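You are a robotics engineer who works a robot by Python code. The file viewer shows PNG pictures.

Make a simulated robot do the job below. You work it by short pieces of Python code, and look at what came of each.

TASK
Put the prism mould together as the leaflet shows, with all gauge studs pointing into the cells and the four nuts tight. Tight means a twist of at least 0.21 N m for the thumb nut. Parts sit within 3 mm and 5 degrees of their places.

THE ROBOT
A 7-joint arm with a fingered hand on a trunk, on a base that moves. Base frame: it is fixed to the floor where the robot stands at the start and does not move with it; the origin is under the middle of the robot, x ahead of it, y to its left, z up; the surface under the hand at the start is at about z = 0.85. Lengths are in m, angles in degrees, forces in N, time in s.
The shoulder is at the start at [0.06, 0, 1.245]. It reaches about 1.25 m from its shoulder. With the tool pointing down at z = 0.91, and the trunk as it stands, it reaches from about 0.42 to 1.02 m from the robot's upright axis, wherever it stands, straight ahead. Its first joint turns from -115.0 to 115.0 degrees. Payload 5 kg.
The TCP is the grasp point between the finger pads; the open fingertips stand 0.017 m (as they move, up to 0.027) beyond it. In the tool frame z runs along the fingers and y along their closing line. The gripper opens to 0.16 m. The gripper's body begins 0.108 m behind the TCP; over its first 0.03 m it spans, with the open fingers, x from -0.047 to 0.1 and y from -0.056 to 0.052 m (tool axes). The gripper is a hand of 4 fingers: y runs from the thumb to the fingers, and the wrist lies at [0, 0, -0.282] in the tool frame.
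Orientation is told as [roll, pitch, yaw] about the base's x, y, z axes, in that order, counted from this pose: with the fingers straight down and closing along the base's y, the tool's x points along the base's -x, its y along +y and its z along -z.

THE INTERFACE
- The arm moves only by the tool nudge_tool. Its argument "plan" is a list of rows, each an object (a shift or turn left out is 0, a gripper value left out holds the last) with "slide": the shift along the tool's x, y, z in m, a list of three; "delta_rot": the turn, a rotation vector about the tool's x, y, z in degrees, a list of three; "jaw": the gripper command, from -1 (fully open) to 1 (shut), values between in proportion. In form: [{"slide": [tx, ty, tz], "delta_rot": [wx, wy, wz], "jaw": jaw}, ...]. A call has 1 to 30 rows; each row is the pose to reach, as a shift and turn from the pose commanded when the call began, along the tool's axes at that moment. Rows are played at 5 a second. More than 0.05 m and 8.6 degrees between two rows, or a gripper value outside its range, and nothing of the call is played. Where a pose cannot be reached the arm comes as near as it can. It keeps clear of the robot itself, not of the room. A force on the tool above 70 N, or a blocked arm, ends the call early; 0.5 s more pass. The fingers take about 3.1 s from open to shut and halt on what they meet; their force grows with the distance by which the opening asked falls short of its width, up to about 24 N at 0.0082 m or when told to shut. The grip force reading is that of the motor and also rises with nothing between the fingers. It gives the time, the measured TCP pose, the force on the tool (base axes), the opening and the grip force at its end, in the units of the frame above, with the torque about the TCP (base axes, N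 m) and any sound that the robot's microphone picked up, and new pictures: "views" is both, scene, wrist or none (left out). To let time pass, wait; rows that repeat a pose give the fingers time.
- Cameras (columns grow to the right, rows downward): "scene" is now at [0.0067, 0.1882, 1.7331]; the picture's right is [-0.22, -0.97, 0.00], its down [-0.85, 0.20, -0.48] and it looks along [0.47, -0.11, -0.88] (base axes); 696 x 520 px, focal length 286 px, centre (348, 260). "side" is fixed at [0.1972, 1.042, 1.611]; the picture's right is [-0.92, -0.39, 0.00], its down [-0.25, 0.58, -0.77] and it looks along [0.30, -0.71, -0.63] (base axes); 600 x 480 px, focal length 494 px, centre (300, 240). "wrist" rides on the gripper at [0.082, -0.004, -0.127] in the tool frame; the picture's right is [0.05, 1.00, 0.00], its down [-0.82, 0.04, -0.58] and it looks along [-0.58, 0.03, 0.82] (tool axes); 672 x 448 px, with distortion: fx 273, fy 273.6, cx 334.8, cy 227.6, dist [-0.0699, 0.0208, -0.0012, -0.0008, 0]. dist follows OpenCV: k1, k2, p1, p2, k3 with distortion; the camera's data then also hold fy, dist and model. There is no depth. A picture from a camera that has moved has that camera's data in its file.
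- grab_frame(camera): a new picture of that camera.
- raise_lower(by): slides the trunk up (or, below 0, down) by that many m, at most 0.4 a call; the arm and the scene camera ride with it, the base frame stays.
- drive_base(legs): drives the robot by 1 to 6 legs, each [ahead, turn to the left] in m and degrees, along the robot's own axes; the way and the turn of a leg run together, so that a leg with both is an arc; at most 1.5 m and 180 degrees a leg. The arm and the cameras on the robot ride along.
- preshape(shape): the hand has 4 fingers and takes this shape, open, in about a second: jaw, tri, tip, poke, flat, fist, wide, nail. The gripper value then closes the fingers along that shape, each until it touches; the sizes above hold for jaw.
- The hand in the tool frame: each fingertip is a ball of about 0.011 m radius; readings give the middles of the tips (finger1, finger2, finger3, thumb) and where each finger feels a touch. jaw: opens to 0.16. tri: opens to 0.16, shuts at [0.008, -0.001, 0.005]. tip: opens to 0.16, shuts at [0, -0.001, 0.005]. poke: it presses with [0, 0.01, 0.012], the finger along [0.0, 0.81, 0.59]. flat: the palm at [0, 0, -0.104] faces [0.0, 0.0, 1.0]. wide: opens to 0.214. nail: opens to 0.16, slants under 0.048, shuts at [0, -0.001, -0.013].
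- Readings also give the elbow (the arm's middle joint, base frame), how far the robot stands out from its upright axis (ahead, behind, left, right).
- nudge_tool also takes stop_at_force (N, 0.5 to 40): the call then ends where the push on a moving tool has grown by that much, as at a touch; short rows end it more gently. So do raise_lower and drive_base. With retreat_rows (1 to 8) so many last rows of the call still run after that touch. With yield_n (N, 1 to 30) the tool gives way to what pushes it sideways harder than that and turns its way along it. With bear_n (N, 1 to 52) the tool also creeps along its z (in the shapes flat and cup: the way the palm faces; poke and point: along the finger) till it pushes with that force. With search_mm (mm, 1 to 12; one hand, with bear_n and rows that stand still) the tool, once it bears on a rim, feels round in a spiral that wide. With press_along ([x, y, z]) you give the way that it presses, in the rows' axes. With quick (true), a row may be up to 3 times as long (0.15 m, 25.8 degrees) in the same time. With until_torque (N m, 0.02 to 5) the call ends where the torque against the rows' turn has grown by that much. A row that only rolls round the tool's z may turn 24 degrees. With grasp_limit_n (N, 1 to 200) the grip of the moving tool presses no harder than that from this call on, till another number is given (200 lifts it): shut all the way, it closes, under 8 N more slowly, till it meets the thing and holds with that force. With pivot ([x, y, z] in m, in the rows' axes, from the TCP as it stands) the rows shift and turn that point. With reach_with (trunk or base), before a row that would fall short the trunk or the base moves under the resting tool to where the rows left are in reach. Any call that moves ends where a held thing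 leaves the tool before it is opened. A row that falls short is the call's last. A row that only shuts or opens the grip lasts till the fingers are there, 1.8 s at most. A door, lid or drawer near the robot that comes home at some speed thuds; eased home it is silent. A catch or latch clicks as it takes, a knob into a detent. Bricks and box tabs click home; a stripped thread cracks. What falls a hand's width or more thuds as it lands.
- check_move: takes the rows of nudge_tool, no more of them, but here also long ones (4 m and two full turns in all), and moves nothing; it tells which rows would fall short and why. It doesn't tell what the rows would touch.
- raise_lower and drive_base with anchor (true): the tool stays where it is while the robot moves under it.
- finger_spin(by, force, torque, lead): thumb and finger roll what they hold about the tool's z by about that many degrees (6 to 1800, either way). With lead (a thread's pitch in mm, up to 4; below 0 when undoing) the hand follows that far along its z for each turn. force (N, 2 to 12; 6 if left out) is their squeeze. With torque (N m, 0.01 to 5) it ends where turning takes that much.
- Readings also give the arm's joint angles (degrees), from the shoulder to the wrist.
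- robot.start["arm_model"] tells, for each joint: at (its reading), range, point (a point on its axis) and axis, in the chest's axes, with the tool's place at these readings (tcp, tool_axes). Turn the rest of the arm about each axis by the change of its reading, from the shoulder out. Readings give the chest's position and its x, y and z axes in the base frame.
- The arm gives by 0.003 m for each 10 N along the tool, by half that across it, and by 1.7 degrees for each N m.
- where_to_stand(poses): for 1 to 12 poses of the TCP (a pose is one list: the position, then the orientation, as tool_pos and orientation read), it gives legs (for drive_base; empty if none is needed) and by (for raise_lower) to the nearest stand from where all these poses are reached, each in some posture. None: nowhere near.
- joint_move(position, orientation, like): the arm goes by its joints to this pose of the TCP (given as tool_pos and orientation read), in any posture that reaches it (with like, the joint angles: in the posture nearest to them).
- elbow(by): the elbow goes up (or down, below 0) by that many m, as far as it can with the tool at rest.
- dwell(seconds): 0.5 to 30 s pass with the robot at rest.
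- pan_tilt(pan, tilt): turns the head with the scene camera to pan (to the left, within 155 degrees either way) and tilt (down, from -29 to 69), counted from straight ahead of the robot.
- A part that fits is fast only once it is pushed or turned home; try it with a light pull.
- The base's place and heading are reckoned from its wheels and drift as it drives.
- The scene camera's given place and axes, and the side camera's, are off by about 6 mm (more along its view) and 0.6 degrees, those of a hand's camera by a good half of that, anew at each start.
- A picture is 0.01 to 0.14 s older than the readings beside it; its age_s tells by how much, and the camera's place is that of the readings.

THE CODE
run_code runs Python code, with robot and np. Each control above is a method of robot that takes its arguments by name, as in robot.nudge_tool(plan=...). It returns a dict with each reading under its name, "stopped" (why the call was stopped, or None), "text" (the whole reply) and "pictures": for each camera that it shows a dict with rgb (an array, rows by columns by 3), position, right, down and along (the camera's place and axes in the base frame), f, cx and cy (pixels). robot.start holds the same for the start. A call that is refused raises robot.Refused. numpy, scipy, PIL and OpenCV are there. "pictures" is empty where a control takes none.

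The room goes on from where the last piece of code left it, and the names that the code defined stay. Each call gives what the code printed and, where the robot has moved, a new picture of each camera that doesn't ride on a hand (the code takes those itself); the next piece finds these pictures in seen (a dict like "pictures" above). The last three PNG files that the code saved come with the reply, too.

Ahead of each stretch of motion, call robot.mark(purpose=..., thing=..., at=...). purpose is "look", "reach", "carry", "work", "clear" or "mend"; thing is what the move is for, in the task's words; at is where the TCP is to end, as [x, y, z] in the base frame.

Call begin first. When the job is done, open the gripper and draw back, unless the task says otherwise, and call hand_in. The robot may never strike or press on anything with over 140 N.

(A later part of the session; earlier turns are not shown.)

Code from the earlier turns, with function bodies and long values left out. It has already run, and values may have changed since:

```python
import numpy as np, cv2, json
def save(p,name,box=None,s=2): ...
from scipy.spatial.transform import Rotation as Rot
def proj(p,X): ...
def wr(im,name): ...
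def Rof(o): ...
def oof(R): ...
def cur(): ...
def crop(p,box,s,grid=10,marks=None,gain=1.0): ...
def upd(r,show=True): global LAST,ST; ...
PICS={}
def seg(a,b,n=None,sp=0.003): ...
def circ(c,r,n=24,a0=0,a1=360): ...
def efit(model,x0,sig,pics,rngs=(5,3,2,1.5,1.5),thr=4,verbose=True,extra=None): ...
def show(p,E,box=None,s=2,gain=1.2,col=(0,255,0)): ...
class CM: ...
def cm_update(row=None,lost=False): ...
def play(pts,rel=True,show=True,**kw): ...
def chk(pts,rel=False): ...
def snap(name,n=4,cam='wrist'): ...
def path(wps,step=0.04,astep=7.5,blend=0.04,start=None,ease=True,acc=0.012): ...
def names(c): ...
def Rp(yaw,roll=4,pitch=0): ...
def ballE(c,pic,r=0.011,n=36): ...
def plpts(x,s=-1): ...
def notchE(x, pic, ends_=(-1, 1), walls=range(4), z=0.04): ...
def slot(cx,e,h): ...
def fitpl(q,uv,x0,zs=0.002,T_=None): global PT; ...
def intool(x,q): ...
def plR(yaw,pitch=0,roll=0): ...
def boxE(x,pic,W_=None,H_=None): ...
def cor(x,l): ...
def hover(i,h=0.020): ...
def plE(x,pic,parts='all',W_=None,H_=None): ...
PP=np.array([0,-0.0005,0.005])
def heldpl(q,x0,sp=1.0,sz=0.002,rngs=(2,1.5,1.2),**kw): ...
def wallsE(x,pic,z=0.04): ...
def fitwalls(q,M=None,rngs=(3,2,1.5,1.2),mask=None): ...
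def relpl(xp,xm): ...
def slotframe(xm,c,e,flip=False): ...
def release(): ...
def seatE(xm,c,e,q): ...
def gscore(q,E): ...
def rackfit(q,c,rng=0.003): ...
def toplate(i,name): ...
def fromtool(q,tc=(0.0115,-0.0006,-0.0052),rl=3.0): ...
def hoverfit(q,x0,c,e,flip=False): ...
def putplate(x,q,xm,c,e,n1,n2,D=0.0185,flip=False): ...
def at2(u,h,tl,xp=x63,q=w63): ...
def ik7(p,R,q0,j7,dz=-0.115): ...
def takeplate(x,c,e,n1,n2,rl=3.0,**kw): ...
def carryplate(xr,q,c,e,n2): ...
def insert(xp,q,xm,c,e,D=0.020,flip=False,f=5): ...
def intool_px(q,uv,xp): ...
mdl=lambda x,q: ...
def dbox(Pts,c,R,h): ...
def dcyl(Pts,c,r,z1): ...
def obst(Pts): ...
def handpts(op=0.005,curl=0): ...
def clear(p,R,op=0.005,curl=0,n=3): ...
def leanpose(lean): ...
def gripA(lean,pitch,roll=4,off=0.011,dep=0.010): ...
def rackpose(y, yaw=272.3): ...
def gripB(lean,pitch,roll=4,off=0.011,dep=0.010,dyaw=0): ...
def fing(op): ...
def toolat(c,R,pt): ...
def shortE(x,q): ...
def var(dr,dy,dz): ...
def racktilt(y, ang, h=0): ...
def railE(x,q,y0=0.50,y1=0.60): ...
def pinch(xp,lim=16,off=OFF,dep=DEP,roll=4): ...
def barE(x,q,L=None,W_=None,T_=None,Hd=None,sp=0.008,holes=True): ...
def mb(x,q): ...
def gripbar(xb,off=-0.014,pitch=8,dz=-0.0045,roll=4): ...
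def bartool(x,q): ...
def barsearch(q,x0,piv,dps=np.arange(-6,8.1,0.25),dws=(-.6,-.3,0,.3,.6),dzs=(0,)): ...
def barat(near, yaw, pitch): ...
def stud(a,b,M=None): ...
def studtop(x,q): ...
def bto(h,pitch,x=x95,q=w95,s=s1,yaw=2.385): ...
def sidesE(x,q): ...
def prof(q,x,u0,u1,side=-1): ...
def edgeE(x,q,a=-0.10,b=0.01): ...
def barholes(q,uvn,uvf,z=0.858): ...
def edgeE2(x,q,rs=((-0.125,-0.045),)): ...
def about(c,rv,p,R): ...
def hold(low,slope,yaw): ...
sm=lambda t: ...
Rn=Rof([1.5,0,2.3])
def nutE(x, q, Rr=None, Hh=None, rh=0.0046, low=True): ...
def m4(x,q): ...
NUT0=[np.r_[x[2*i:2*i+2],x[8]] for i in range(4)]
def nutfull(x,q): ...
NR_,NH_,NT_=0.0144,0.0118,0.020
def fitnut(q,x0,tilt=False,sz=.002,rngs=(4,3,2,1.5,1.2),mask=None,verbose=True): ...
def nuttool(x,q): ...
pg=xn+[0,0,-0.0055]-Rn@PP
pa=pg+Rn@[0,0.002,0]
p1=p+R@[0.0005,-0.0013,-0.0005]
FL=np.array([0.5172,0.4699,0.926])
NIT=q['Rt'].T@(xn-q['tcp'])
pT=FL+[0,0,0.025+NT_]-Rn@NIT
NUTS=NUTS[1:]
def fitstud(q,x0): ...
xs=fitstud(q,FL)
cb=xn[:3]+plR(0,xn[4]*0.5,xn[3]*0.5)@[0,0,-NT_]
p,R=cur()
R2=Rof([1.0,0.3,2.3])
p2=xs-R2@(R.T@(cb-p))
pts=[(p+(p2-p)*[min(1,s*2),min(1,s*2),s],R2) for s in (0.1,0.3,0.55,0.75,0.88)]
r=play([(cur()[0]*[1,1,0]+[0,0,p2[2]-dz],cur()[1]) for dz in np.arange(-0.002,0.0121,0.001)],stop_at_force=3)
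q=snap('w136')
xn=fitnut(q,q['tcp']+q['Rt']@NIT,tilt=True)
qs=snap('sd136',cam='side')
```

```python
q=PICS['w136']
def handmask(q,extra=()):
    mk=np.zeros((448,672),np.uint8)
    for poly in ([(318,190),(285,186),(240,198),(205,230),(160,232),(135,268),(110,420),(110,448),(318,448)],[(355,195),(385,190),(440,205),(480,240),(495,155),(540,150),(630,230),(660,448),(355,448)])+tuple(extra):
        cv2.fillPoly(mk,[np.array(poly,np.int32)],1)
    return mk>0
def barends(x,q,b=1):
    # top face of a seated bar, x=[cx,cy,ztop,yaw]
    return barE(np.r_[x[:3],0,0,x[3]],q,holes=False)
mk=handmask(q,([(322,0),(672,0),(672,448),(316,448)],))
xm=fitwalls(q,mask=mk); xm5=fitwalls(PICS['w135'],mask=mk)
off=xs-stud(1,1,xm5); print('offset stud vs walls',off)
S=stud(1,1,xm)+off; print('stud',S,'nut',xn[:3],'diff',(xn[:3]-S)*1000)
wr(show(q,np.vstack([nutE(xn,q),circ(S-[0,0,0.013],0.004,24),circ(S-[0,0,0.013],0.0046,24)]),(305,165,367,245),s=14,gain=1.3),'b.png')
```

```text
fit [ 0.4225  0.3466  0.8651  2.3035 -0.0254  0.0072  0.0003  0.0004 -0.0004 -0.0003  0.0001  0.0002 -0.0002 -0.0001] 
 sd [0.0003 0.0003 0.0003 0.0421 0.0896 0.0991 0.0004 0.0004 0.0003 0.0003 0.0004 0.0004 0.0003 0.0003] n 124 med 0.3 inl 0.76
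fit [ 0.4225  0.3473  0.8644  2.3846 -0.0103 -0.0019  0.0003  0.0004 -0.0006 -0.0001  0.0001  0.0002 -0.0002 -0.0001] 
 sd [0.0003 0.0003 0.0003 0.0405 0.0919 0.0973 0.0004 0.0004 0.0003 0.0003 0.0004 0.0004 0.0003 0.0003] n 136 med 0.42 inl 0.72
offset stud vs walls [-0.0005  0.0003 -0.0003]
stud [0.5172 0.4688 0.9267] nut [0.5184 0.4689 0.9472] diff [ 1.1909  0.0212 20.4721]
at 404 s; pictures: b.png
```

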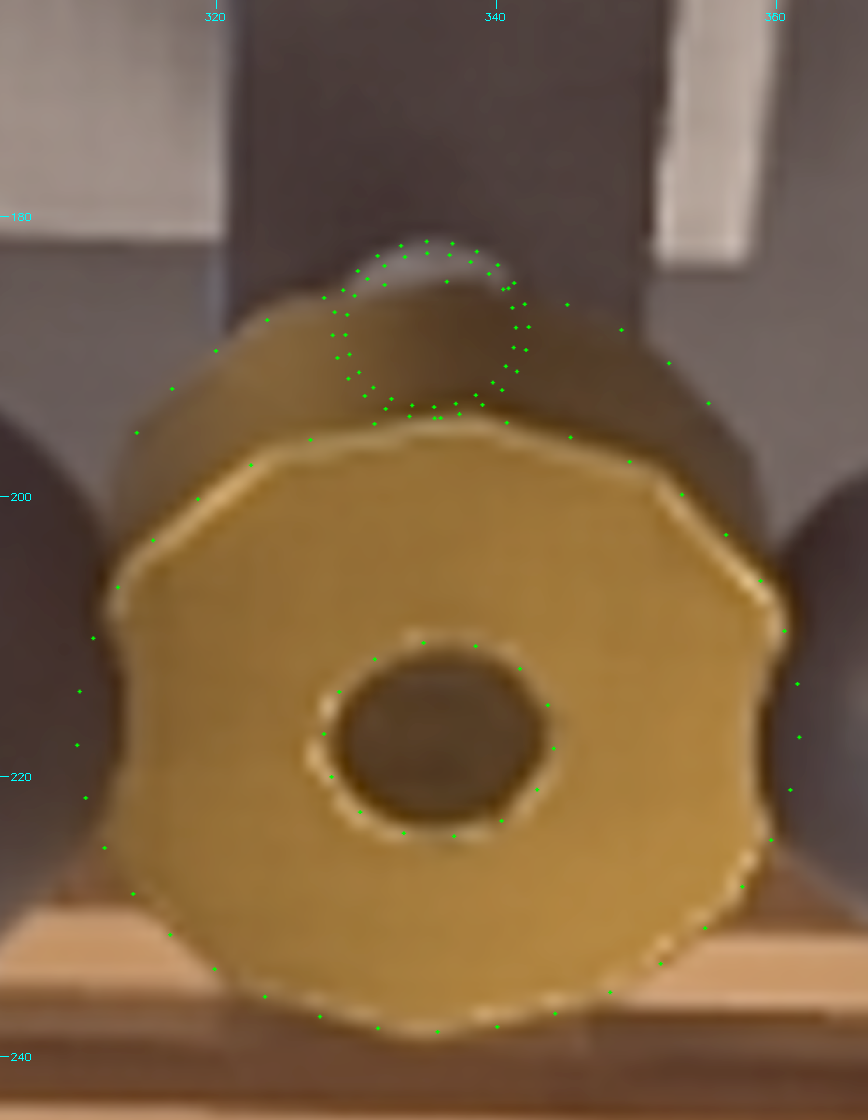

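```python
p,R=cur(); dxy=np.array([-0.0013,0,0]); z0=p[2]
R2=Rof(oof(R)-[0,0.3,0])
r=play([(p+dxy*0.5+[0,0,0.0012],R),(p+dxy+[0,0,0.0012],R2),(p+dxy+[0,0,0.0008],R2)]+[(p+dxy-[0,0,dz],R2) for dz in np.arange(0,0.0101,0.001)],stop_at_force=4)
print('sank',round(z0-r['tool_pos'][2],4)); print([l for l in r['text'].split('\n') if l.startswith(('fingertips','touch','mean','sound'))])
q=snap('w137'); xn=fitnut(q,q['tcp']+q['Rt']@NIT,tilt=True); nuttool(xn,q)
xm=fitwalls(q,mask=mk); S=stud(1,1,xm)+off; print('diff',(xn[:3]-S)*1000)
wr(show(q,np.vstack([nutE(xn,q),circ(S-[0,0,0.013],0.004,24)]),(305,165,367,245),s=14,gain=1.3),'b.png')
```

```text
t 407.0 pos [0.5148, 0.4713, 0.9374] ori [1.1, 0.1, 2.3] F [-0.3, 1.5, 1.8] M [0.08, 0.03, 0.0] open 0.0275 grip 18.3 stopped None
sank 0.0092
['fingertips: [[0.0307, 0.0954, 0.0036], [-0.0002, 0.023, 0.0051], [-0.0302, 0.0999, 0.0035], [-0.0001, -0.0235, 0.0026]]', 'touch: [-, [-0.0012, 0.0146, 0.0051], -, [-0.0016, -0.0143, 0.0037]]']
fit [ 0.5161  0.4697  0.9381  0.7104 -0.8301] 
 sd [0.0004 0.0001 0.0006 0.9547 0.6716] n 48 med 0.19 inl 0.94
nut top in tool [-0.4 -0.8 -1.2] tips below top [5.8 4.2]
fit [ 0.423   0.3478  0.8641  2.3624 -0.0209  0.0077  0.0003  0.0004 -0.0004 -0.0003  0.0001  0.0002 -0.0002 -0.0001] 
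 sd [0.0003 0.0003 0.0003 0.0437 0.0889 0.0991 0.0004 0.0004 0.0003 0.0003 0.0004 0.0004 0.0003 0.0003] n 117 med 0.37 inl 0.68
diff [-1.5363 -0.4019 12.3282]
at 407 s; pictures: scene, side, b.png
```

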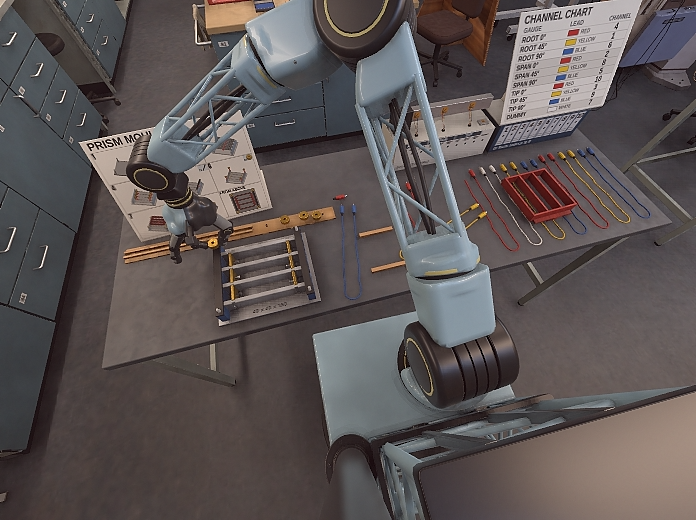

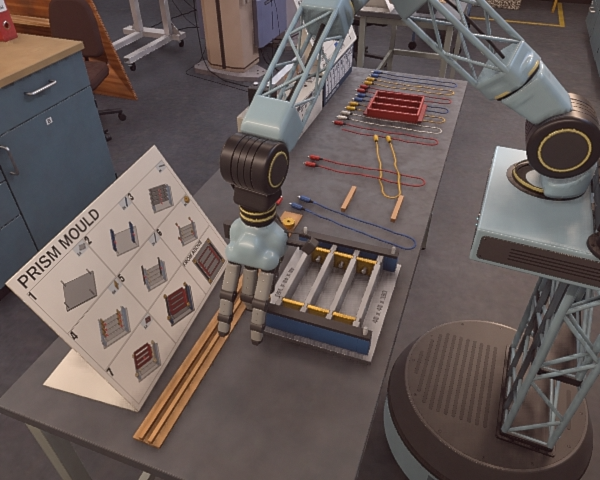

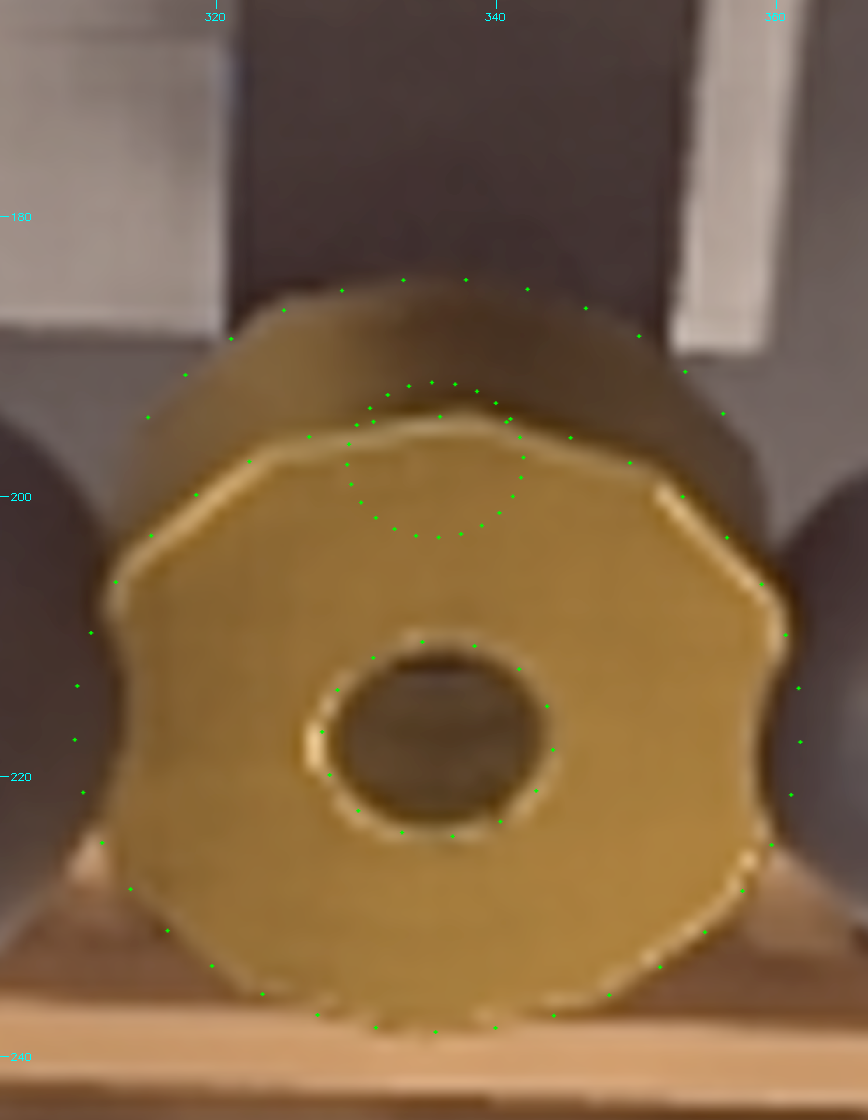

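```python
robot.mark(purpose='work',thing='first brass thumb nut',at=[0.516,0.471,0.932])
r=upd(robot.finger_spin(by=360,force=8,torque=0.27,lead=1.25)); CM.p,CM.R=cur(); cm_update(None,lost=True)
print(r['text'])
q=snap('w138'); save(q,'a.png',s=2); xn=fitnut(q,xn[:3]-[0,0,0.001],tilt=True); nuttool(xn,q)
xm=fitwalls(q,mask=mk); S=stud(1,1,xm)+off; print('diff',(xn[:3]-S)*1000)
wr(show(q,np.vstack([nutE(xn,q)]),(305,165,367,245),s=14,gain=1.3),'b.png')
```

```text
t 428.9 pos [0.516, 0.4714, 0.9348] ori [-1.2, -0.3, -177.7] F [-0.8, 0.5, -0.1] M [-0.04, -0.01, -0.01] open 0.0372 grip 0.1 stopped None
clock: 428.9
tool_pos: [0.516, 0.4714, 0.9348]
orientation: [-1.2, -0.3, -177.7]
wrist_force: [-0.8, 0.5, -0.1]
mean force: [-0.09, -0.16, -0.51]
moment: [-0.04, -0.01, -0.01]
opening: 0.0372
gripper_force: 0.1
shape: tip
fingertips: [[0.0302, 0.1246, -0.0149], [0.0004, 0.0286, 0.0056], [-0.0305, 0.126, -0.016], [0.0, -0.0311, 0.0042]]
joint angles: [-63.3, 35.1, -23.6, 104.3, 20.9, 44.2, 116.2]
elbow: [0.2197, 0.28, 1.5163]
trunk travel left (down, up): [-0.486, 0.504]
robot x, y, heading: [0.0, 0.0053, 0.0]
stands out: [0.624, 0.31, 0.554, 0.35]
chest position: [0.0001, 0.0018, 1.1302]
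chest axes: [[1.0, 0.0, -0.0001], [0.0, 1.0, -0.0003], [0.0001, 0.0003, 1.0]]
head pan, tilt: [-12.9, 61.1]
fingers rolled: 360.0
strokes: 3
fit [ 0.5172  0.4726  0.9372 -0.1254  0.3494] 
 sd [0.0003 0.0001 0.0005 0.8567 0.6137] n 62 med 0.2 inl 0.97
nut top in tool [ 0.2 -1.4 -1.5] tips below top [7.6 5.1]
numpy/_core/fromnumeric.py:3860: RuntimeWarning: Mean of empty slice.
  return _methods._mean(a, axis=axis, dtype=dtype,
numpy/_core/_methods.py:144: RuntimeWarning: invalid value encountered in scalar divide
  ret = ret.dtype.type(ret / rcount)
code14:51: RuntimeWarning: Mean of empty slice.
  if verbose: print('fit',x.round(4),'\n sd',sd.round(4),'n',len(r),'med',np.median(abs(r)).round(2),'inl',(abs(r)<0.6).mean().round(2))
fit [ 0.4228  0.348   0.8648  2.3     0.      0.      0.0003  0.0004 -0.0003 -0.0004  0.0001  0.0002 -0.0004  0.0001] 
 sd [0.002  0.002  0.0015 0.4    0.1    0.1    0.0004 0.0004 0.0004 0.0004 0.0004 0.0004 0.0004 0.0004] n 0 med nan inl nan
diff [-0.356   2.4383 10.6929]
at 429 s; pictures: scene, side, a.png, b.png
```

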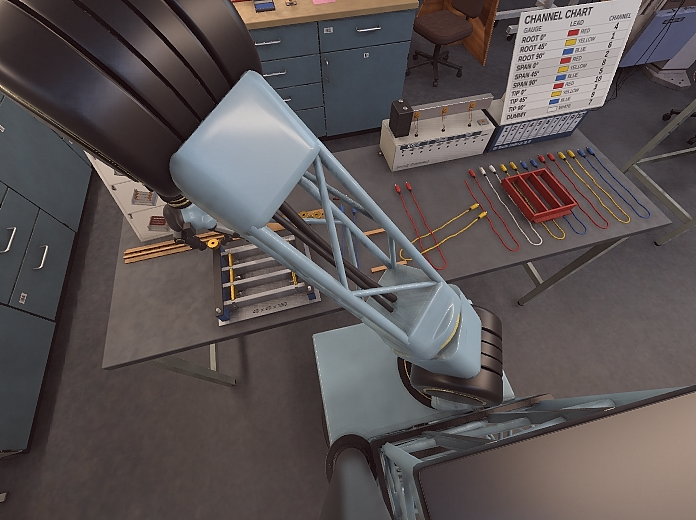

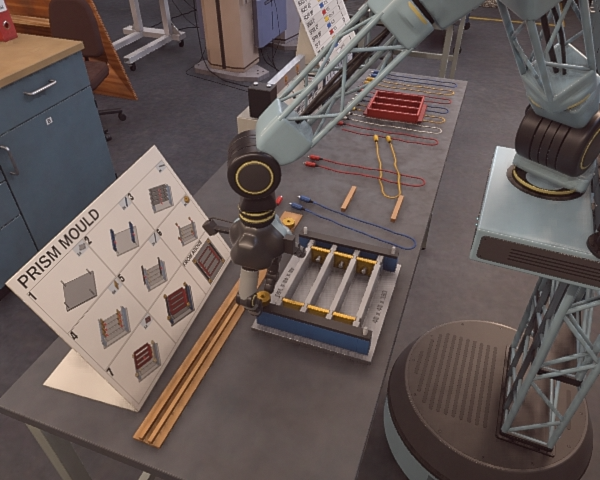

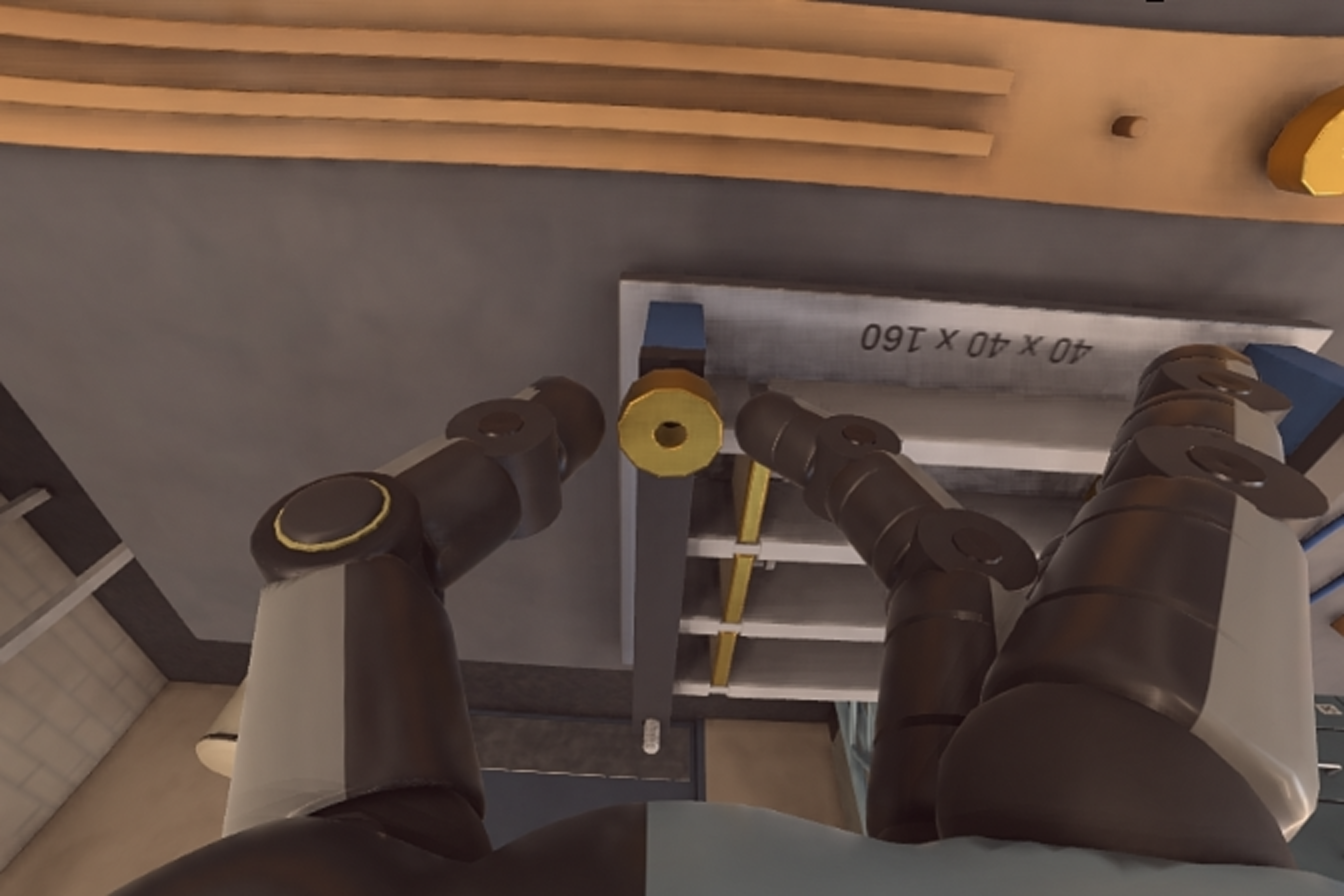

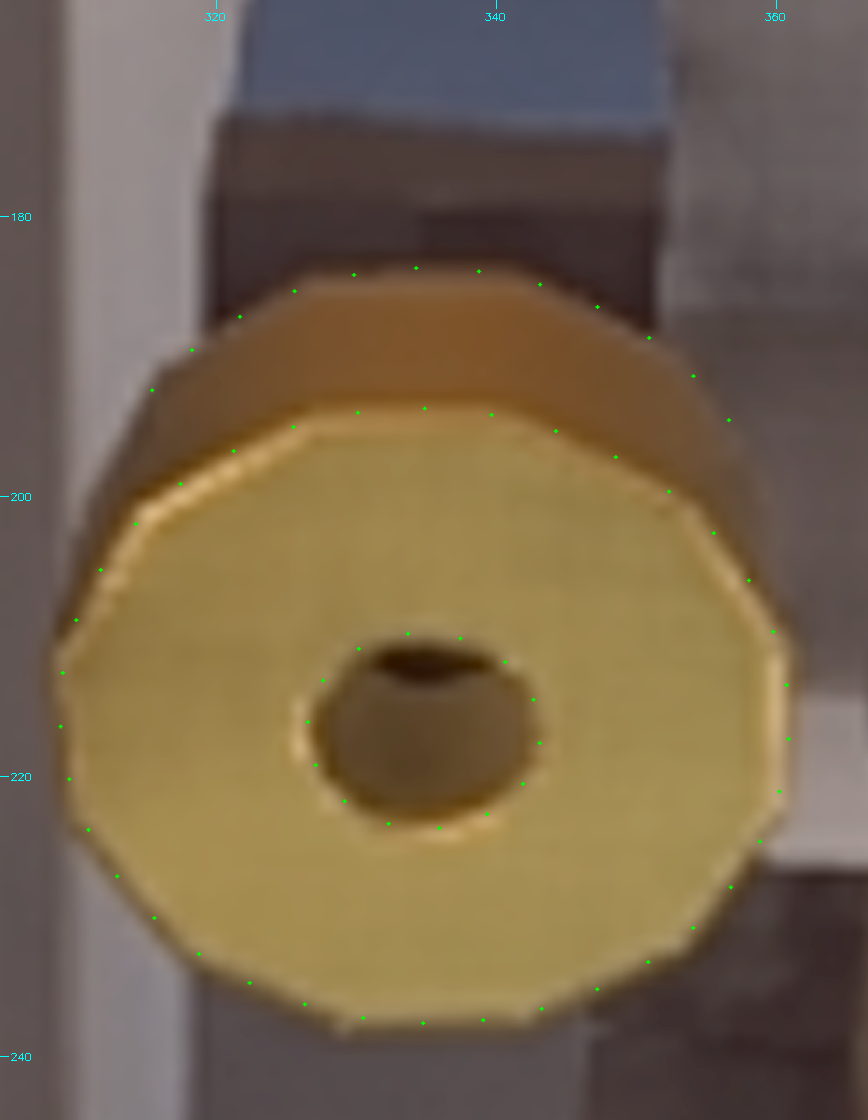

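```python
def ramp(total,vmax=23.5,acc=8.0):
    n=2
    while True:
        v=np.minimum(vmax,np.minimum(np.arange(1,n+1),np.arange(n,0,-1))*acc-acc/3)
        if v.sum()>=abs(total): break
        n+=1
    return np.cumsum(v)/v.sum()*total
def lines(r,*k): return [l for l in r['text'].split('\n') if l.startswith(k)]
def swing(dyaw,dz=0.,op=None,lead=0.,dxy=(0,0),pre=0,post=0,**kw):
    """turn the upright tool about its own axis by dyaw (deg, + = anticlockwise from above)"""
    p,R=CM.p.copy(),CM.R.copy(); o=oof(R); a=ramp(dyaw,kw.pop('vmax',23.5),kw.pop('acc',8.0))
    pts=[(p,R,op)]*pre
    if max(abs(o[0]),abs(o[1]))>0.25 or np.linalg.norm(dxy)>0:
        R=Rof([0,0,o[2]]); p=p+np.r_[dxy,0]; pts.append((p,R,op))
    pts+=[(p+R@[0,0,dz*ai/dyaw-ai/360*lead],R@Rot.from_euler('z',-ai,degrees=True).as_matrix(),op) for ai in a]
    pts+=[pts[-1]]*post
    return play(pts,rel=False,**kw)
print(ramp(270).round(0))
r=swing(268,dz=-0.001,op=0.037); print(lines(r,'joint'))
q=snap('w139'); save(q,'a.png',s=2); xn=fitnut(q,xn[:3]); nuttool(xn,q)
```

```text
[  5.  17.  37.  59.  81. 102. 124. 146. 168. 189. 211. 233. 253. 265. 270.]
t 432.4 pos [0.5155, 0.4702, 0.9362] ori [-0.1, 0.3, 90.6] F [-0.2, -0.2, 0.3] M [0.01, 0.01, -0.04] open 0.0374 grip 0.0 stopped None
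['joint angles: [-15.5, 40.3, 41.6, 103.7, -34.7, 49.7, -106.7]', "joints allow a turn about the tool's z of: [360.0, -90.0]"]
fit [0.517  0.4722 0.9362] 
 sd [0.0001 0.0003 0.0005] n 62 med 0.29 inl 0.85
nut top in tool [-1.1 -0.8  1.1] tips below top [4.5 3.1]
at 432 s; pictures: scene, side, a.png
```

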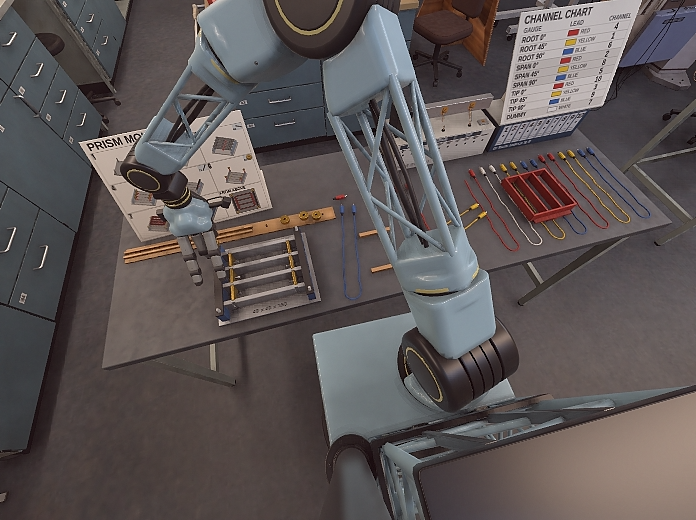

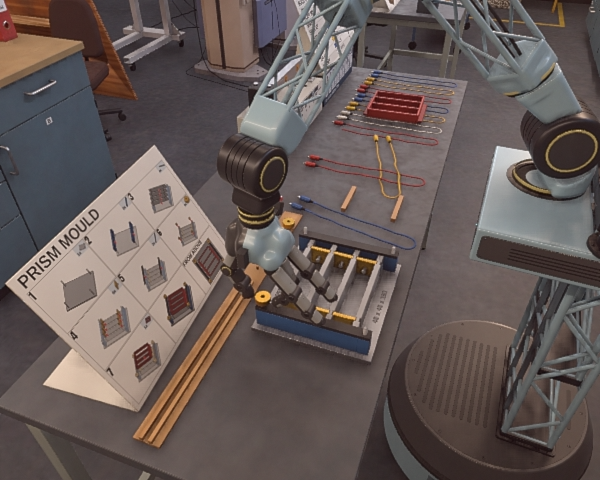

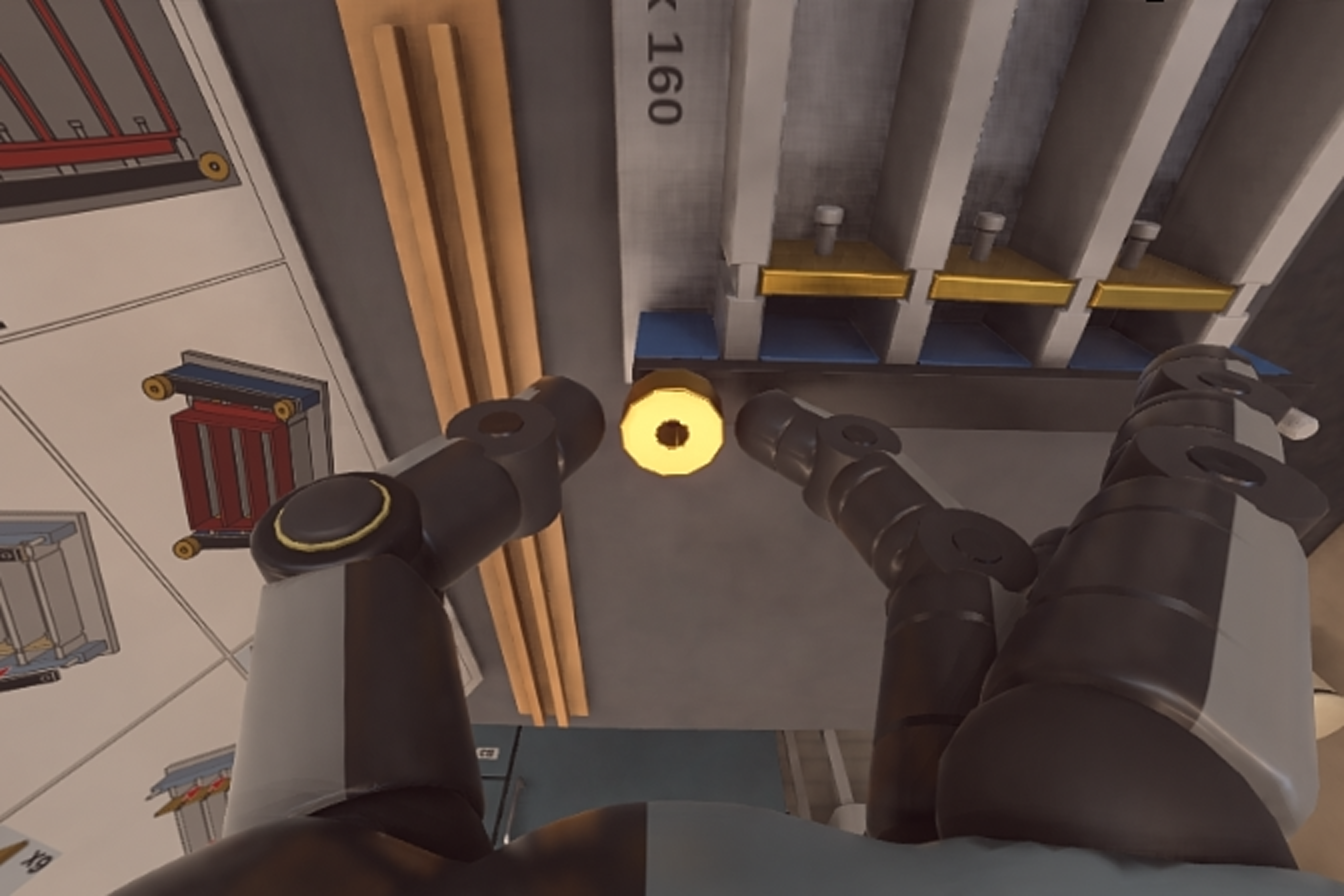

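```python
def pinch(limit,dz=0.,n=2):
    p=CM.p+CM.R@[0,0,dz]; return play([(p,CM.R.copy(),0.0)]*n,rel=False,grasp_limit_n=limit)
r=pinch(12,0.001); print(lines(r,'fingertips','touch','mean'))
r=swing(-285,lead=1.5e-3,post=1,until_torque=0.10); print(lines(r,'fingertips','touch','mean','joint','sound'))
q=snap('w140'); save(q,'a.png',s=2); xn=fitnut(q,xn[:3]-[0,0,0.001]); nuttool(xn,q)
qs=snap('sd140',cam='side'); wr(crop(qs,(235,275,295,320),16,gain=1.5),'c.png')
```

```text
t 433.3 pos [0.5154, 0.4707, 0.9357] ori [-0.1, 0.3, 90.0] F [-0.9, 0.1, 1.0] M [0.0, 0.0, 0.0] open 0.0239 grip 3.8 stopped None
['fingertips: [[0.0302, 0.1246, -0.0149], [0.0, 0.0238, 0.007], [-0.0303, 0.1216, -0.0116], [-0.0003, -0.0252, 0.0036]]', 'touch: [-, [-0.0004, 0.0138, 0.0073], -, [0.0001, -0.0139, 0.0041]]']
t 436.9 pos [0.5164, 0.4693, 0.9343] ori [0.3, -0.1, 165.0] F [0.3, -0.9, 0.4] M [0.03, -0.01, 0.03] open 0.0239 grip 12.0 stopped None
['fingertips: [[0.0295, 0.0949, 0.0038], [0.0012, 0.0209, 0.0061], [-0.03, 0.0938, 0.005], [0.0005, -0.0241, 0.0038]]', 'touch: [-, [0.0, 0.0136, 0.0062], -, [-0.0009, -0.0132, 0.0053]]', 'joint angles: [-67.0, 36.5, -28.1, 103.6, 22.8, 45.9, 132.3]', "joints allow a turn about the tool's z of: [70.0, -360.0]"]
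fit [0.5162 0.4726 0.9359] 
 sd [0.0003 0.0001 0.0005] n 49 med 0.16 inl 1.0
nut top in tool [-0.2 -1.6 -1.8] tips below top [7.8 5.7]
at 437 s; pictures: scene, side, a.png, c.png
```

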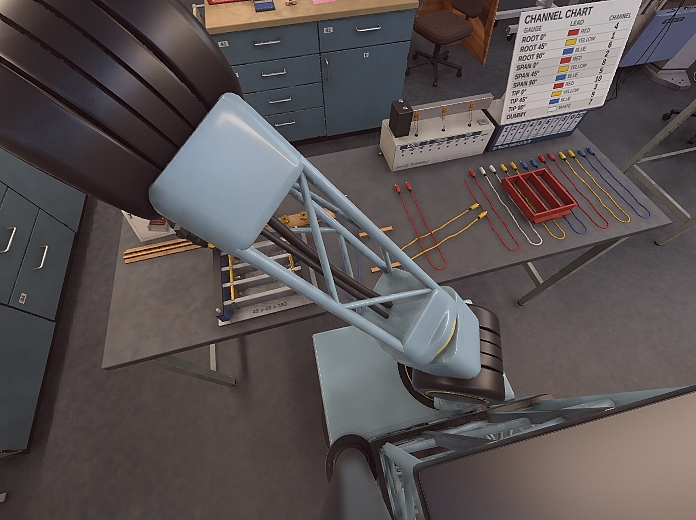

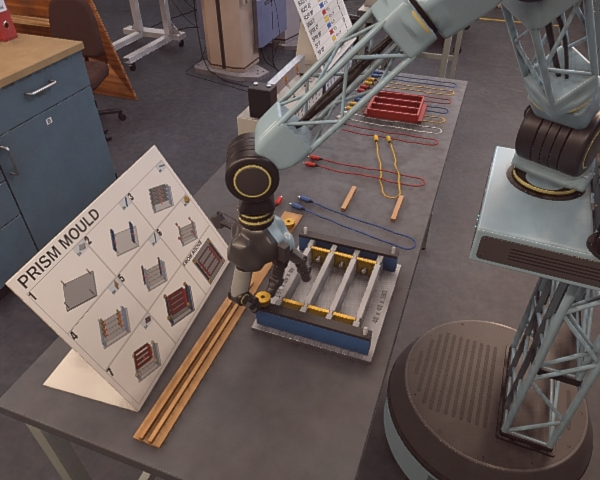

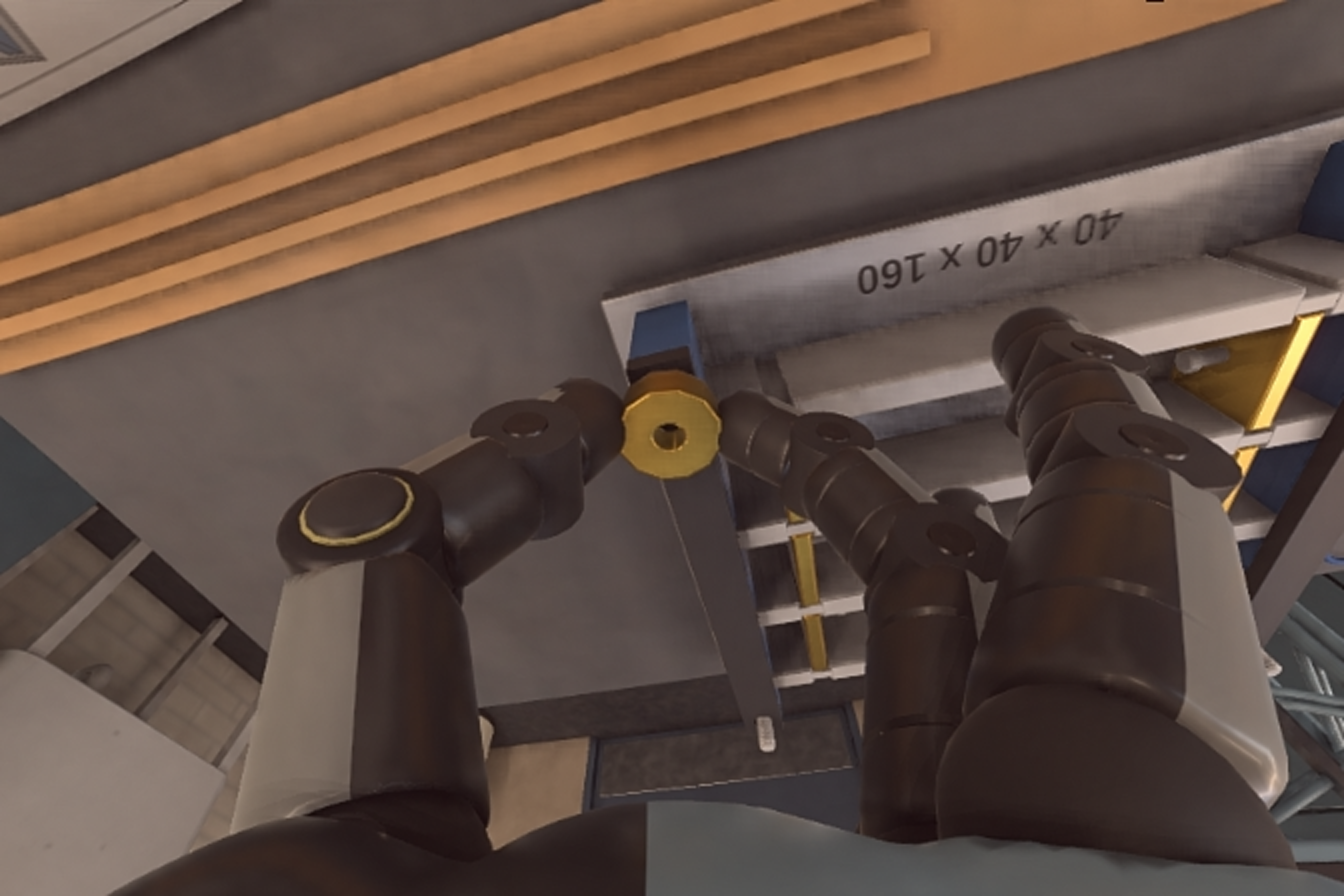

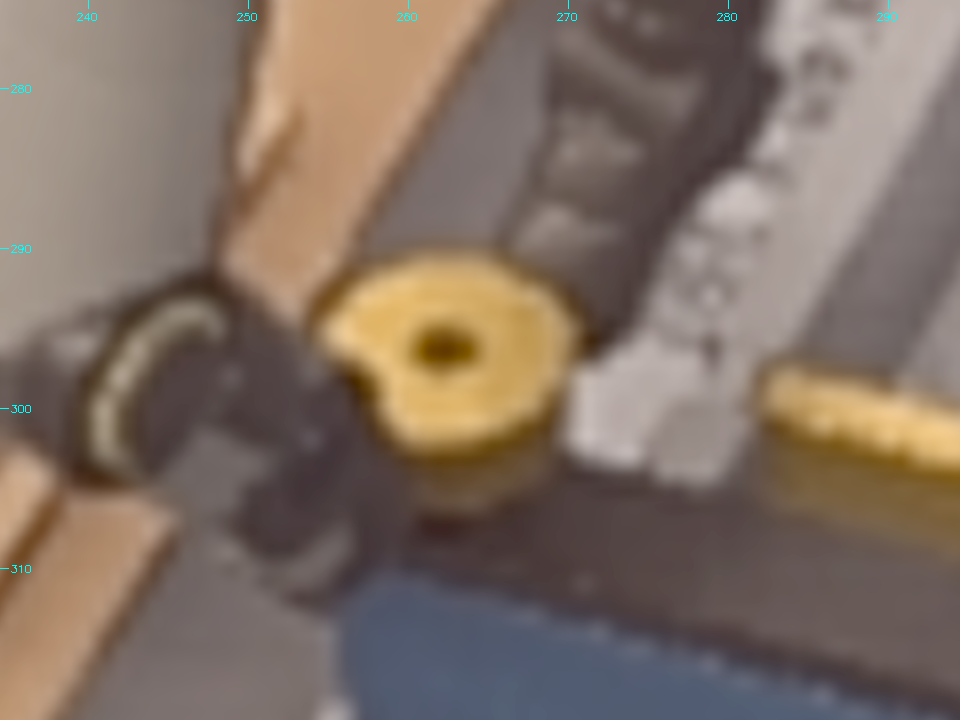

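```python
WN=[141]
def look(prefix='w'):
    q=snap('%s%d'%(prefix,WN[0])); WN[0]+=1; return q
def release(op=0.036):
    return play([(CM.p.copy(),CM.R.copy(),op)],rel=False,show=False)
def cycle(back,fwd,lead=1.5e-3,dz=0.):
    release(); r=swing(back,dz=dz,op=0.036,show=False)
    r=pinch(12,n=2)
    r=swing(-fwd,lead=lead,post=1,until_torque=0.10); print(lines(r,'touch','sound','heard'))
    return r
for k in range(3):
    r=cycle(300,300,dz=-0.0008 if k==0 else 0)
    q=look(); xn=fitnut(q,xn[:3]-[0,0,0.001],verbose=False); print(xn); nuttool(xn,q)
    if r['stopped']: break
print(r['text']); save(q,'a.png',s=2)
qs=snap('sd141',cam='side'); wr(crop(qs,(235,275,295,320),16,gain=1.5),'c.png')
```

```text
t 443.5 pos [0.5165, 0.47, 0.9338] ori [0.2, 0.2, 105.0] F [0.0, -0.4, 0.2] M [0.0, 0.01, 0.04] open 0.0266 grip 11.8 stopped None
t 447.5 pos [0.5168, 0.4703, 0.9333] ori [0.0, 0.1, 165.0] F [0.6, -1.2, 1.9] M [0.02, 0.0, 0.01] open 0.0252 grip 5.5 stopped None
['touch: [-, [-0.0023, 0.0143, 0.0057], -, [0.002, -0.0148, 0.0041]]']
[0.5157 0.4716 0.9346]
nut top in tool [-0.1 -1.6 -0.6] tips below top [6.  4.5]
t 454.2 pos [0.5155, 0.47, 0.9321] ori [0.0, 0.3, 105.0] F [-1.5, -0.2, -0.8] M [0.01, 0.01, -0.02] open 0.0254 grip 12.2 stopped None
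t 457.9 pos [0.5148, 0.4704, 0.932] ori [0.0, -0.2, 164.8] F [-0.2, -2.2, 0.1] M [-0.02, -0.04, 0.01] open 0.0253 grip 12.1 stopped None
['touch: [-, [0.0012, 0.0131, 0.0058], -, [-0.0008, -0.0146, 0.0025]]']
[0.5171 0.472  0.9339]
nut top in tool [ 0.2 -1.9 -1.3] tips below top [7.6 4.9]
t 464.9 pos [0.5148, 0.4709, 0.9307] ori [0.1, 0.3, 105.0] F [-1.1, -0.9, 1.0] M [-0.01, 0.02, 0.01] open 0.0242 grip 12.2 stopped None
t 469.1 pos [0.5175, 0.4706, 0.9296] ori [-0.1, 0.0, 165.5] F [1.0, -2.0, 0.4] M [-0.03, -0.04, 0.14] open 0.0234 grip 12.1 stopped stopped in row 17: the torque grew by the amount asked; the commanded pose is now the measured one
['touch: [-, [-0.0009, 0.014, 0.0061], -, [0.0026, -0.0153, 0.004]]']
[0.5171 0.4723 0.9333]
nut top in tool [-0.1 -1.6 -1.3] tips below top [6.9 5.3]
clock: 469.1
tool_pos: [0.5175, 0.4706, 0.9296]
orientation: [-0.1, 0.0, 165.5]
wrist_force: [1.0, -2.0, 0.4]
moment: [-0.03, -0.04, 0.14]
opening: 0.0234
gripper_force: 12.1
shape: tip
fingertips: [[0.0303, 0.0962, 0.0041], [-0.0002, 0.0207, 0.0056], [-0.0301, 0.0956, 0.0036], [0.0001, -0.0248, 0.004]]
touch: [-, [-0.0009, 0.014, 0.0061], -, [0.0026, -0.0153, 0.004]]
joint angles: [-66.4, 36.4, -27.3, 103.9, 22.6, 45.1, 131.9]
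elbow: [0.2101, 0.2931, 1.5107]
joints allow a turn about the tool's z of: [70.0, -360.0]
trunk travel left (down, up): [-0.486, 0.504]
robot x, y, heading: [0.0, 0.0053, 0.0]
stands out: [0.623, 0.31, 0.551, 0.35]
chest position: [-0.0, 0.0017, 1.1301]
chest axes: [[1.0, 0.0, 0.0], [0.0, 1.0, -0.0002], [0.0, 0.0002, 1.0]]
head pan, tilt: [-12.9, 61.1]
stopped in row 17: the torque grew by the amount asked; the commanded pose is now the measured one
at 469 s; pictures: scene, side, a.png, c.png
```

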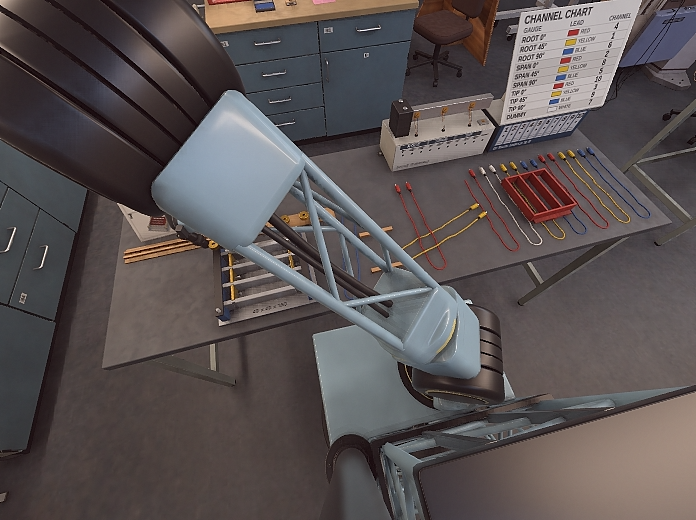

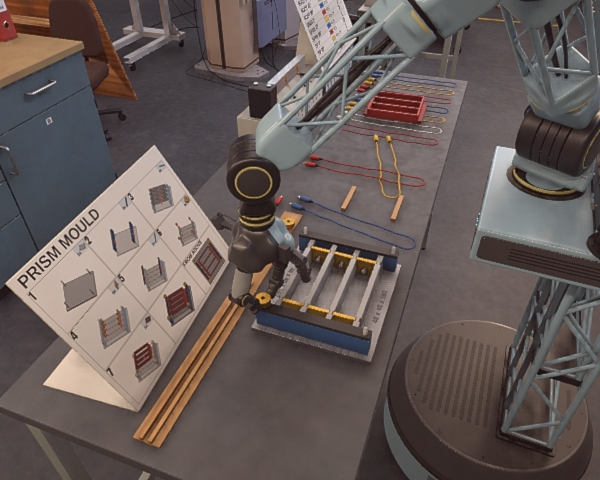

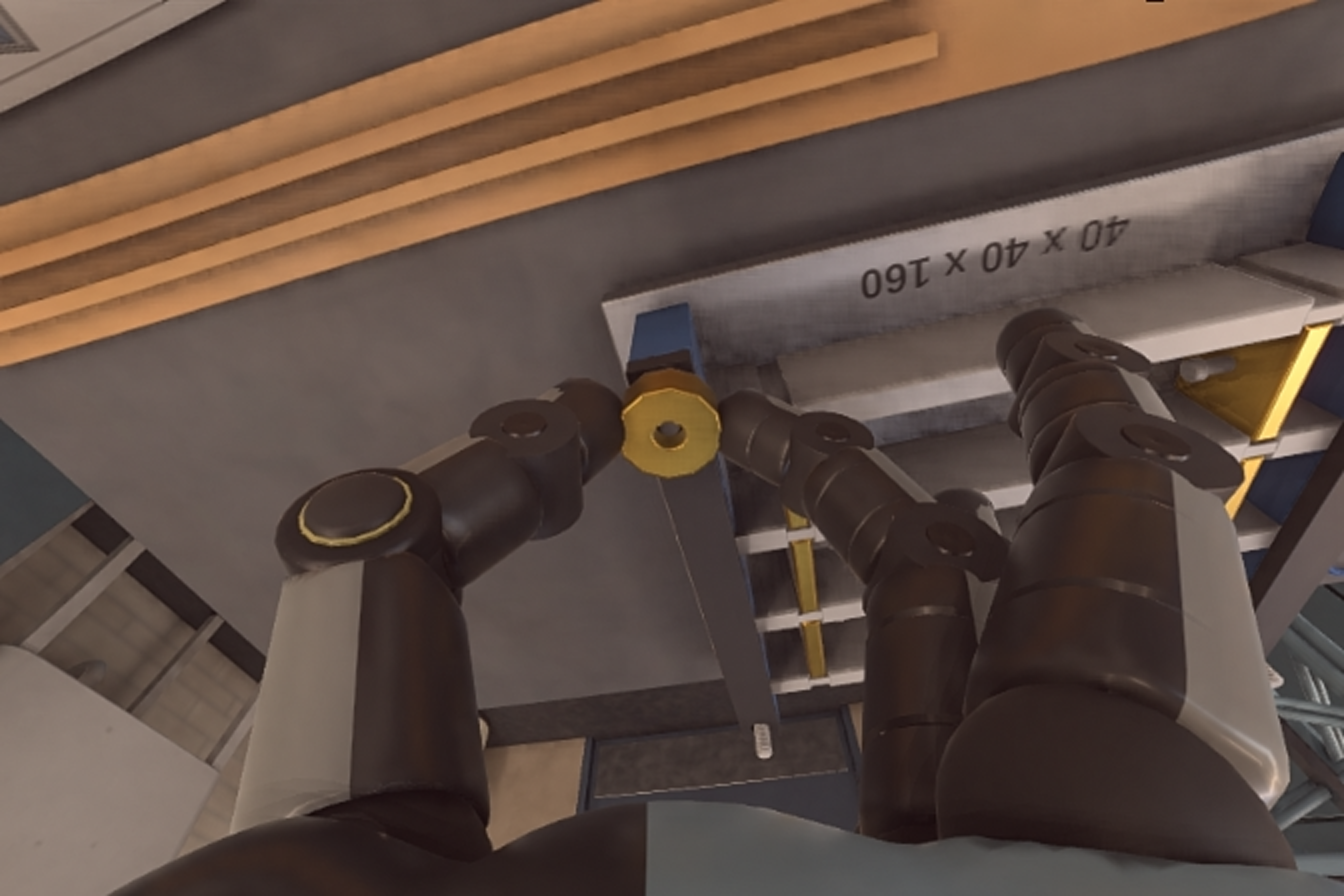

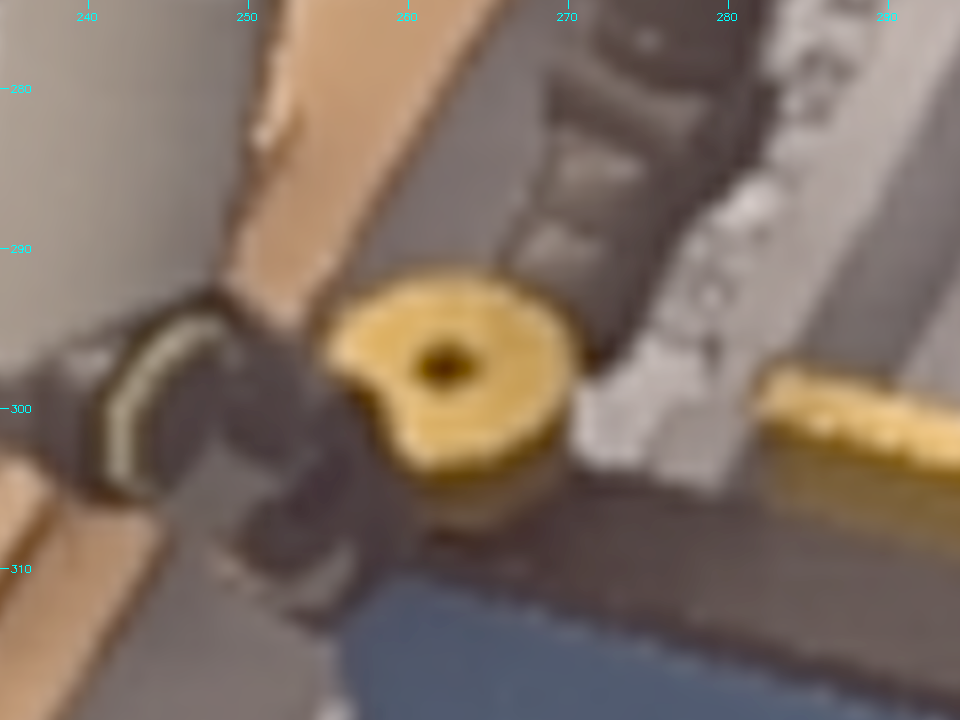

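```python
def moment(n=4):
    ms=[]
    for i in range(n):
        r=upd(robot.dwell(seconds=0.5),False); ms.append(r['moment'][2])
    return np.mean(ms),ms
def tighten(grow,maxdeg=30,step=1.5,pre=2):
    p,R=CM.p.copy(),CM.R.copy()
    pts=[(p,R,0.0)]*pre+[(p,R@Rot.from_euler('z',a,degrees=True).as_matrix(),0.0) for a in np.arange(step,maxdeg+.01,step)]
    y0=oof(R)[2]
    r=play(pts[:30],rel=False,until_torque=grow,grasp_limit_n=24)
    print('turned',round((y0-r['orientation'][2]+180)%360-180,1),lines(r,'touch','sound','heard','moment')); return r
r=tighten(0.13)
print(moment(2))
q=look(); wr(np.hstack([crop(PICS[n],(300,175,372,250),9,gain=1.3) for n in ('w%d'%(WN[0]-2),'w%d'%(WN[0]-1))]),'a.png')
```

```text
t 475.0 pos [0.5173, 0.4708, 0.9294] ori [0.2, 0.0, 135.7] F [0.8, 1.8, 0.1] M [-0.02, 0.04, 0.22] open 0.0236 grip 23.9 stopped None
turned 29.5 ['moment: [-0.02, 0.04, 0.22]', 'touch: [-, [-0.0009, 0.0138, 0.0049], -, [0.0013, -0.0154, 0.0036]]']
(np.float64(0.16499999999999998), [0.18, 0.15])
at 476 s; pictures: scene, side, a.png
```

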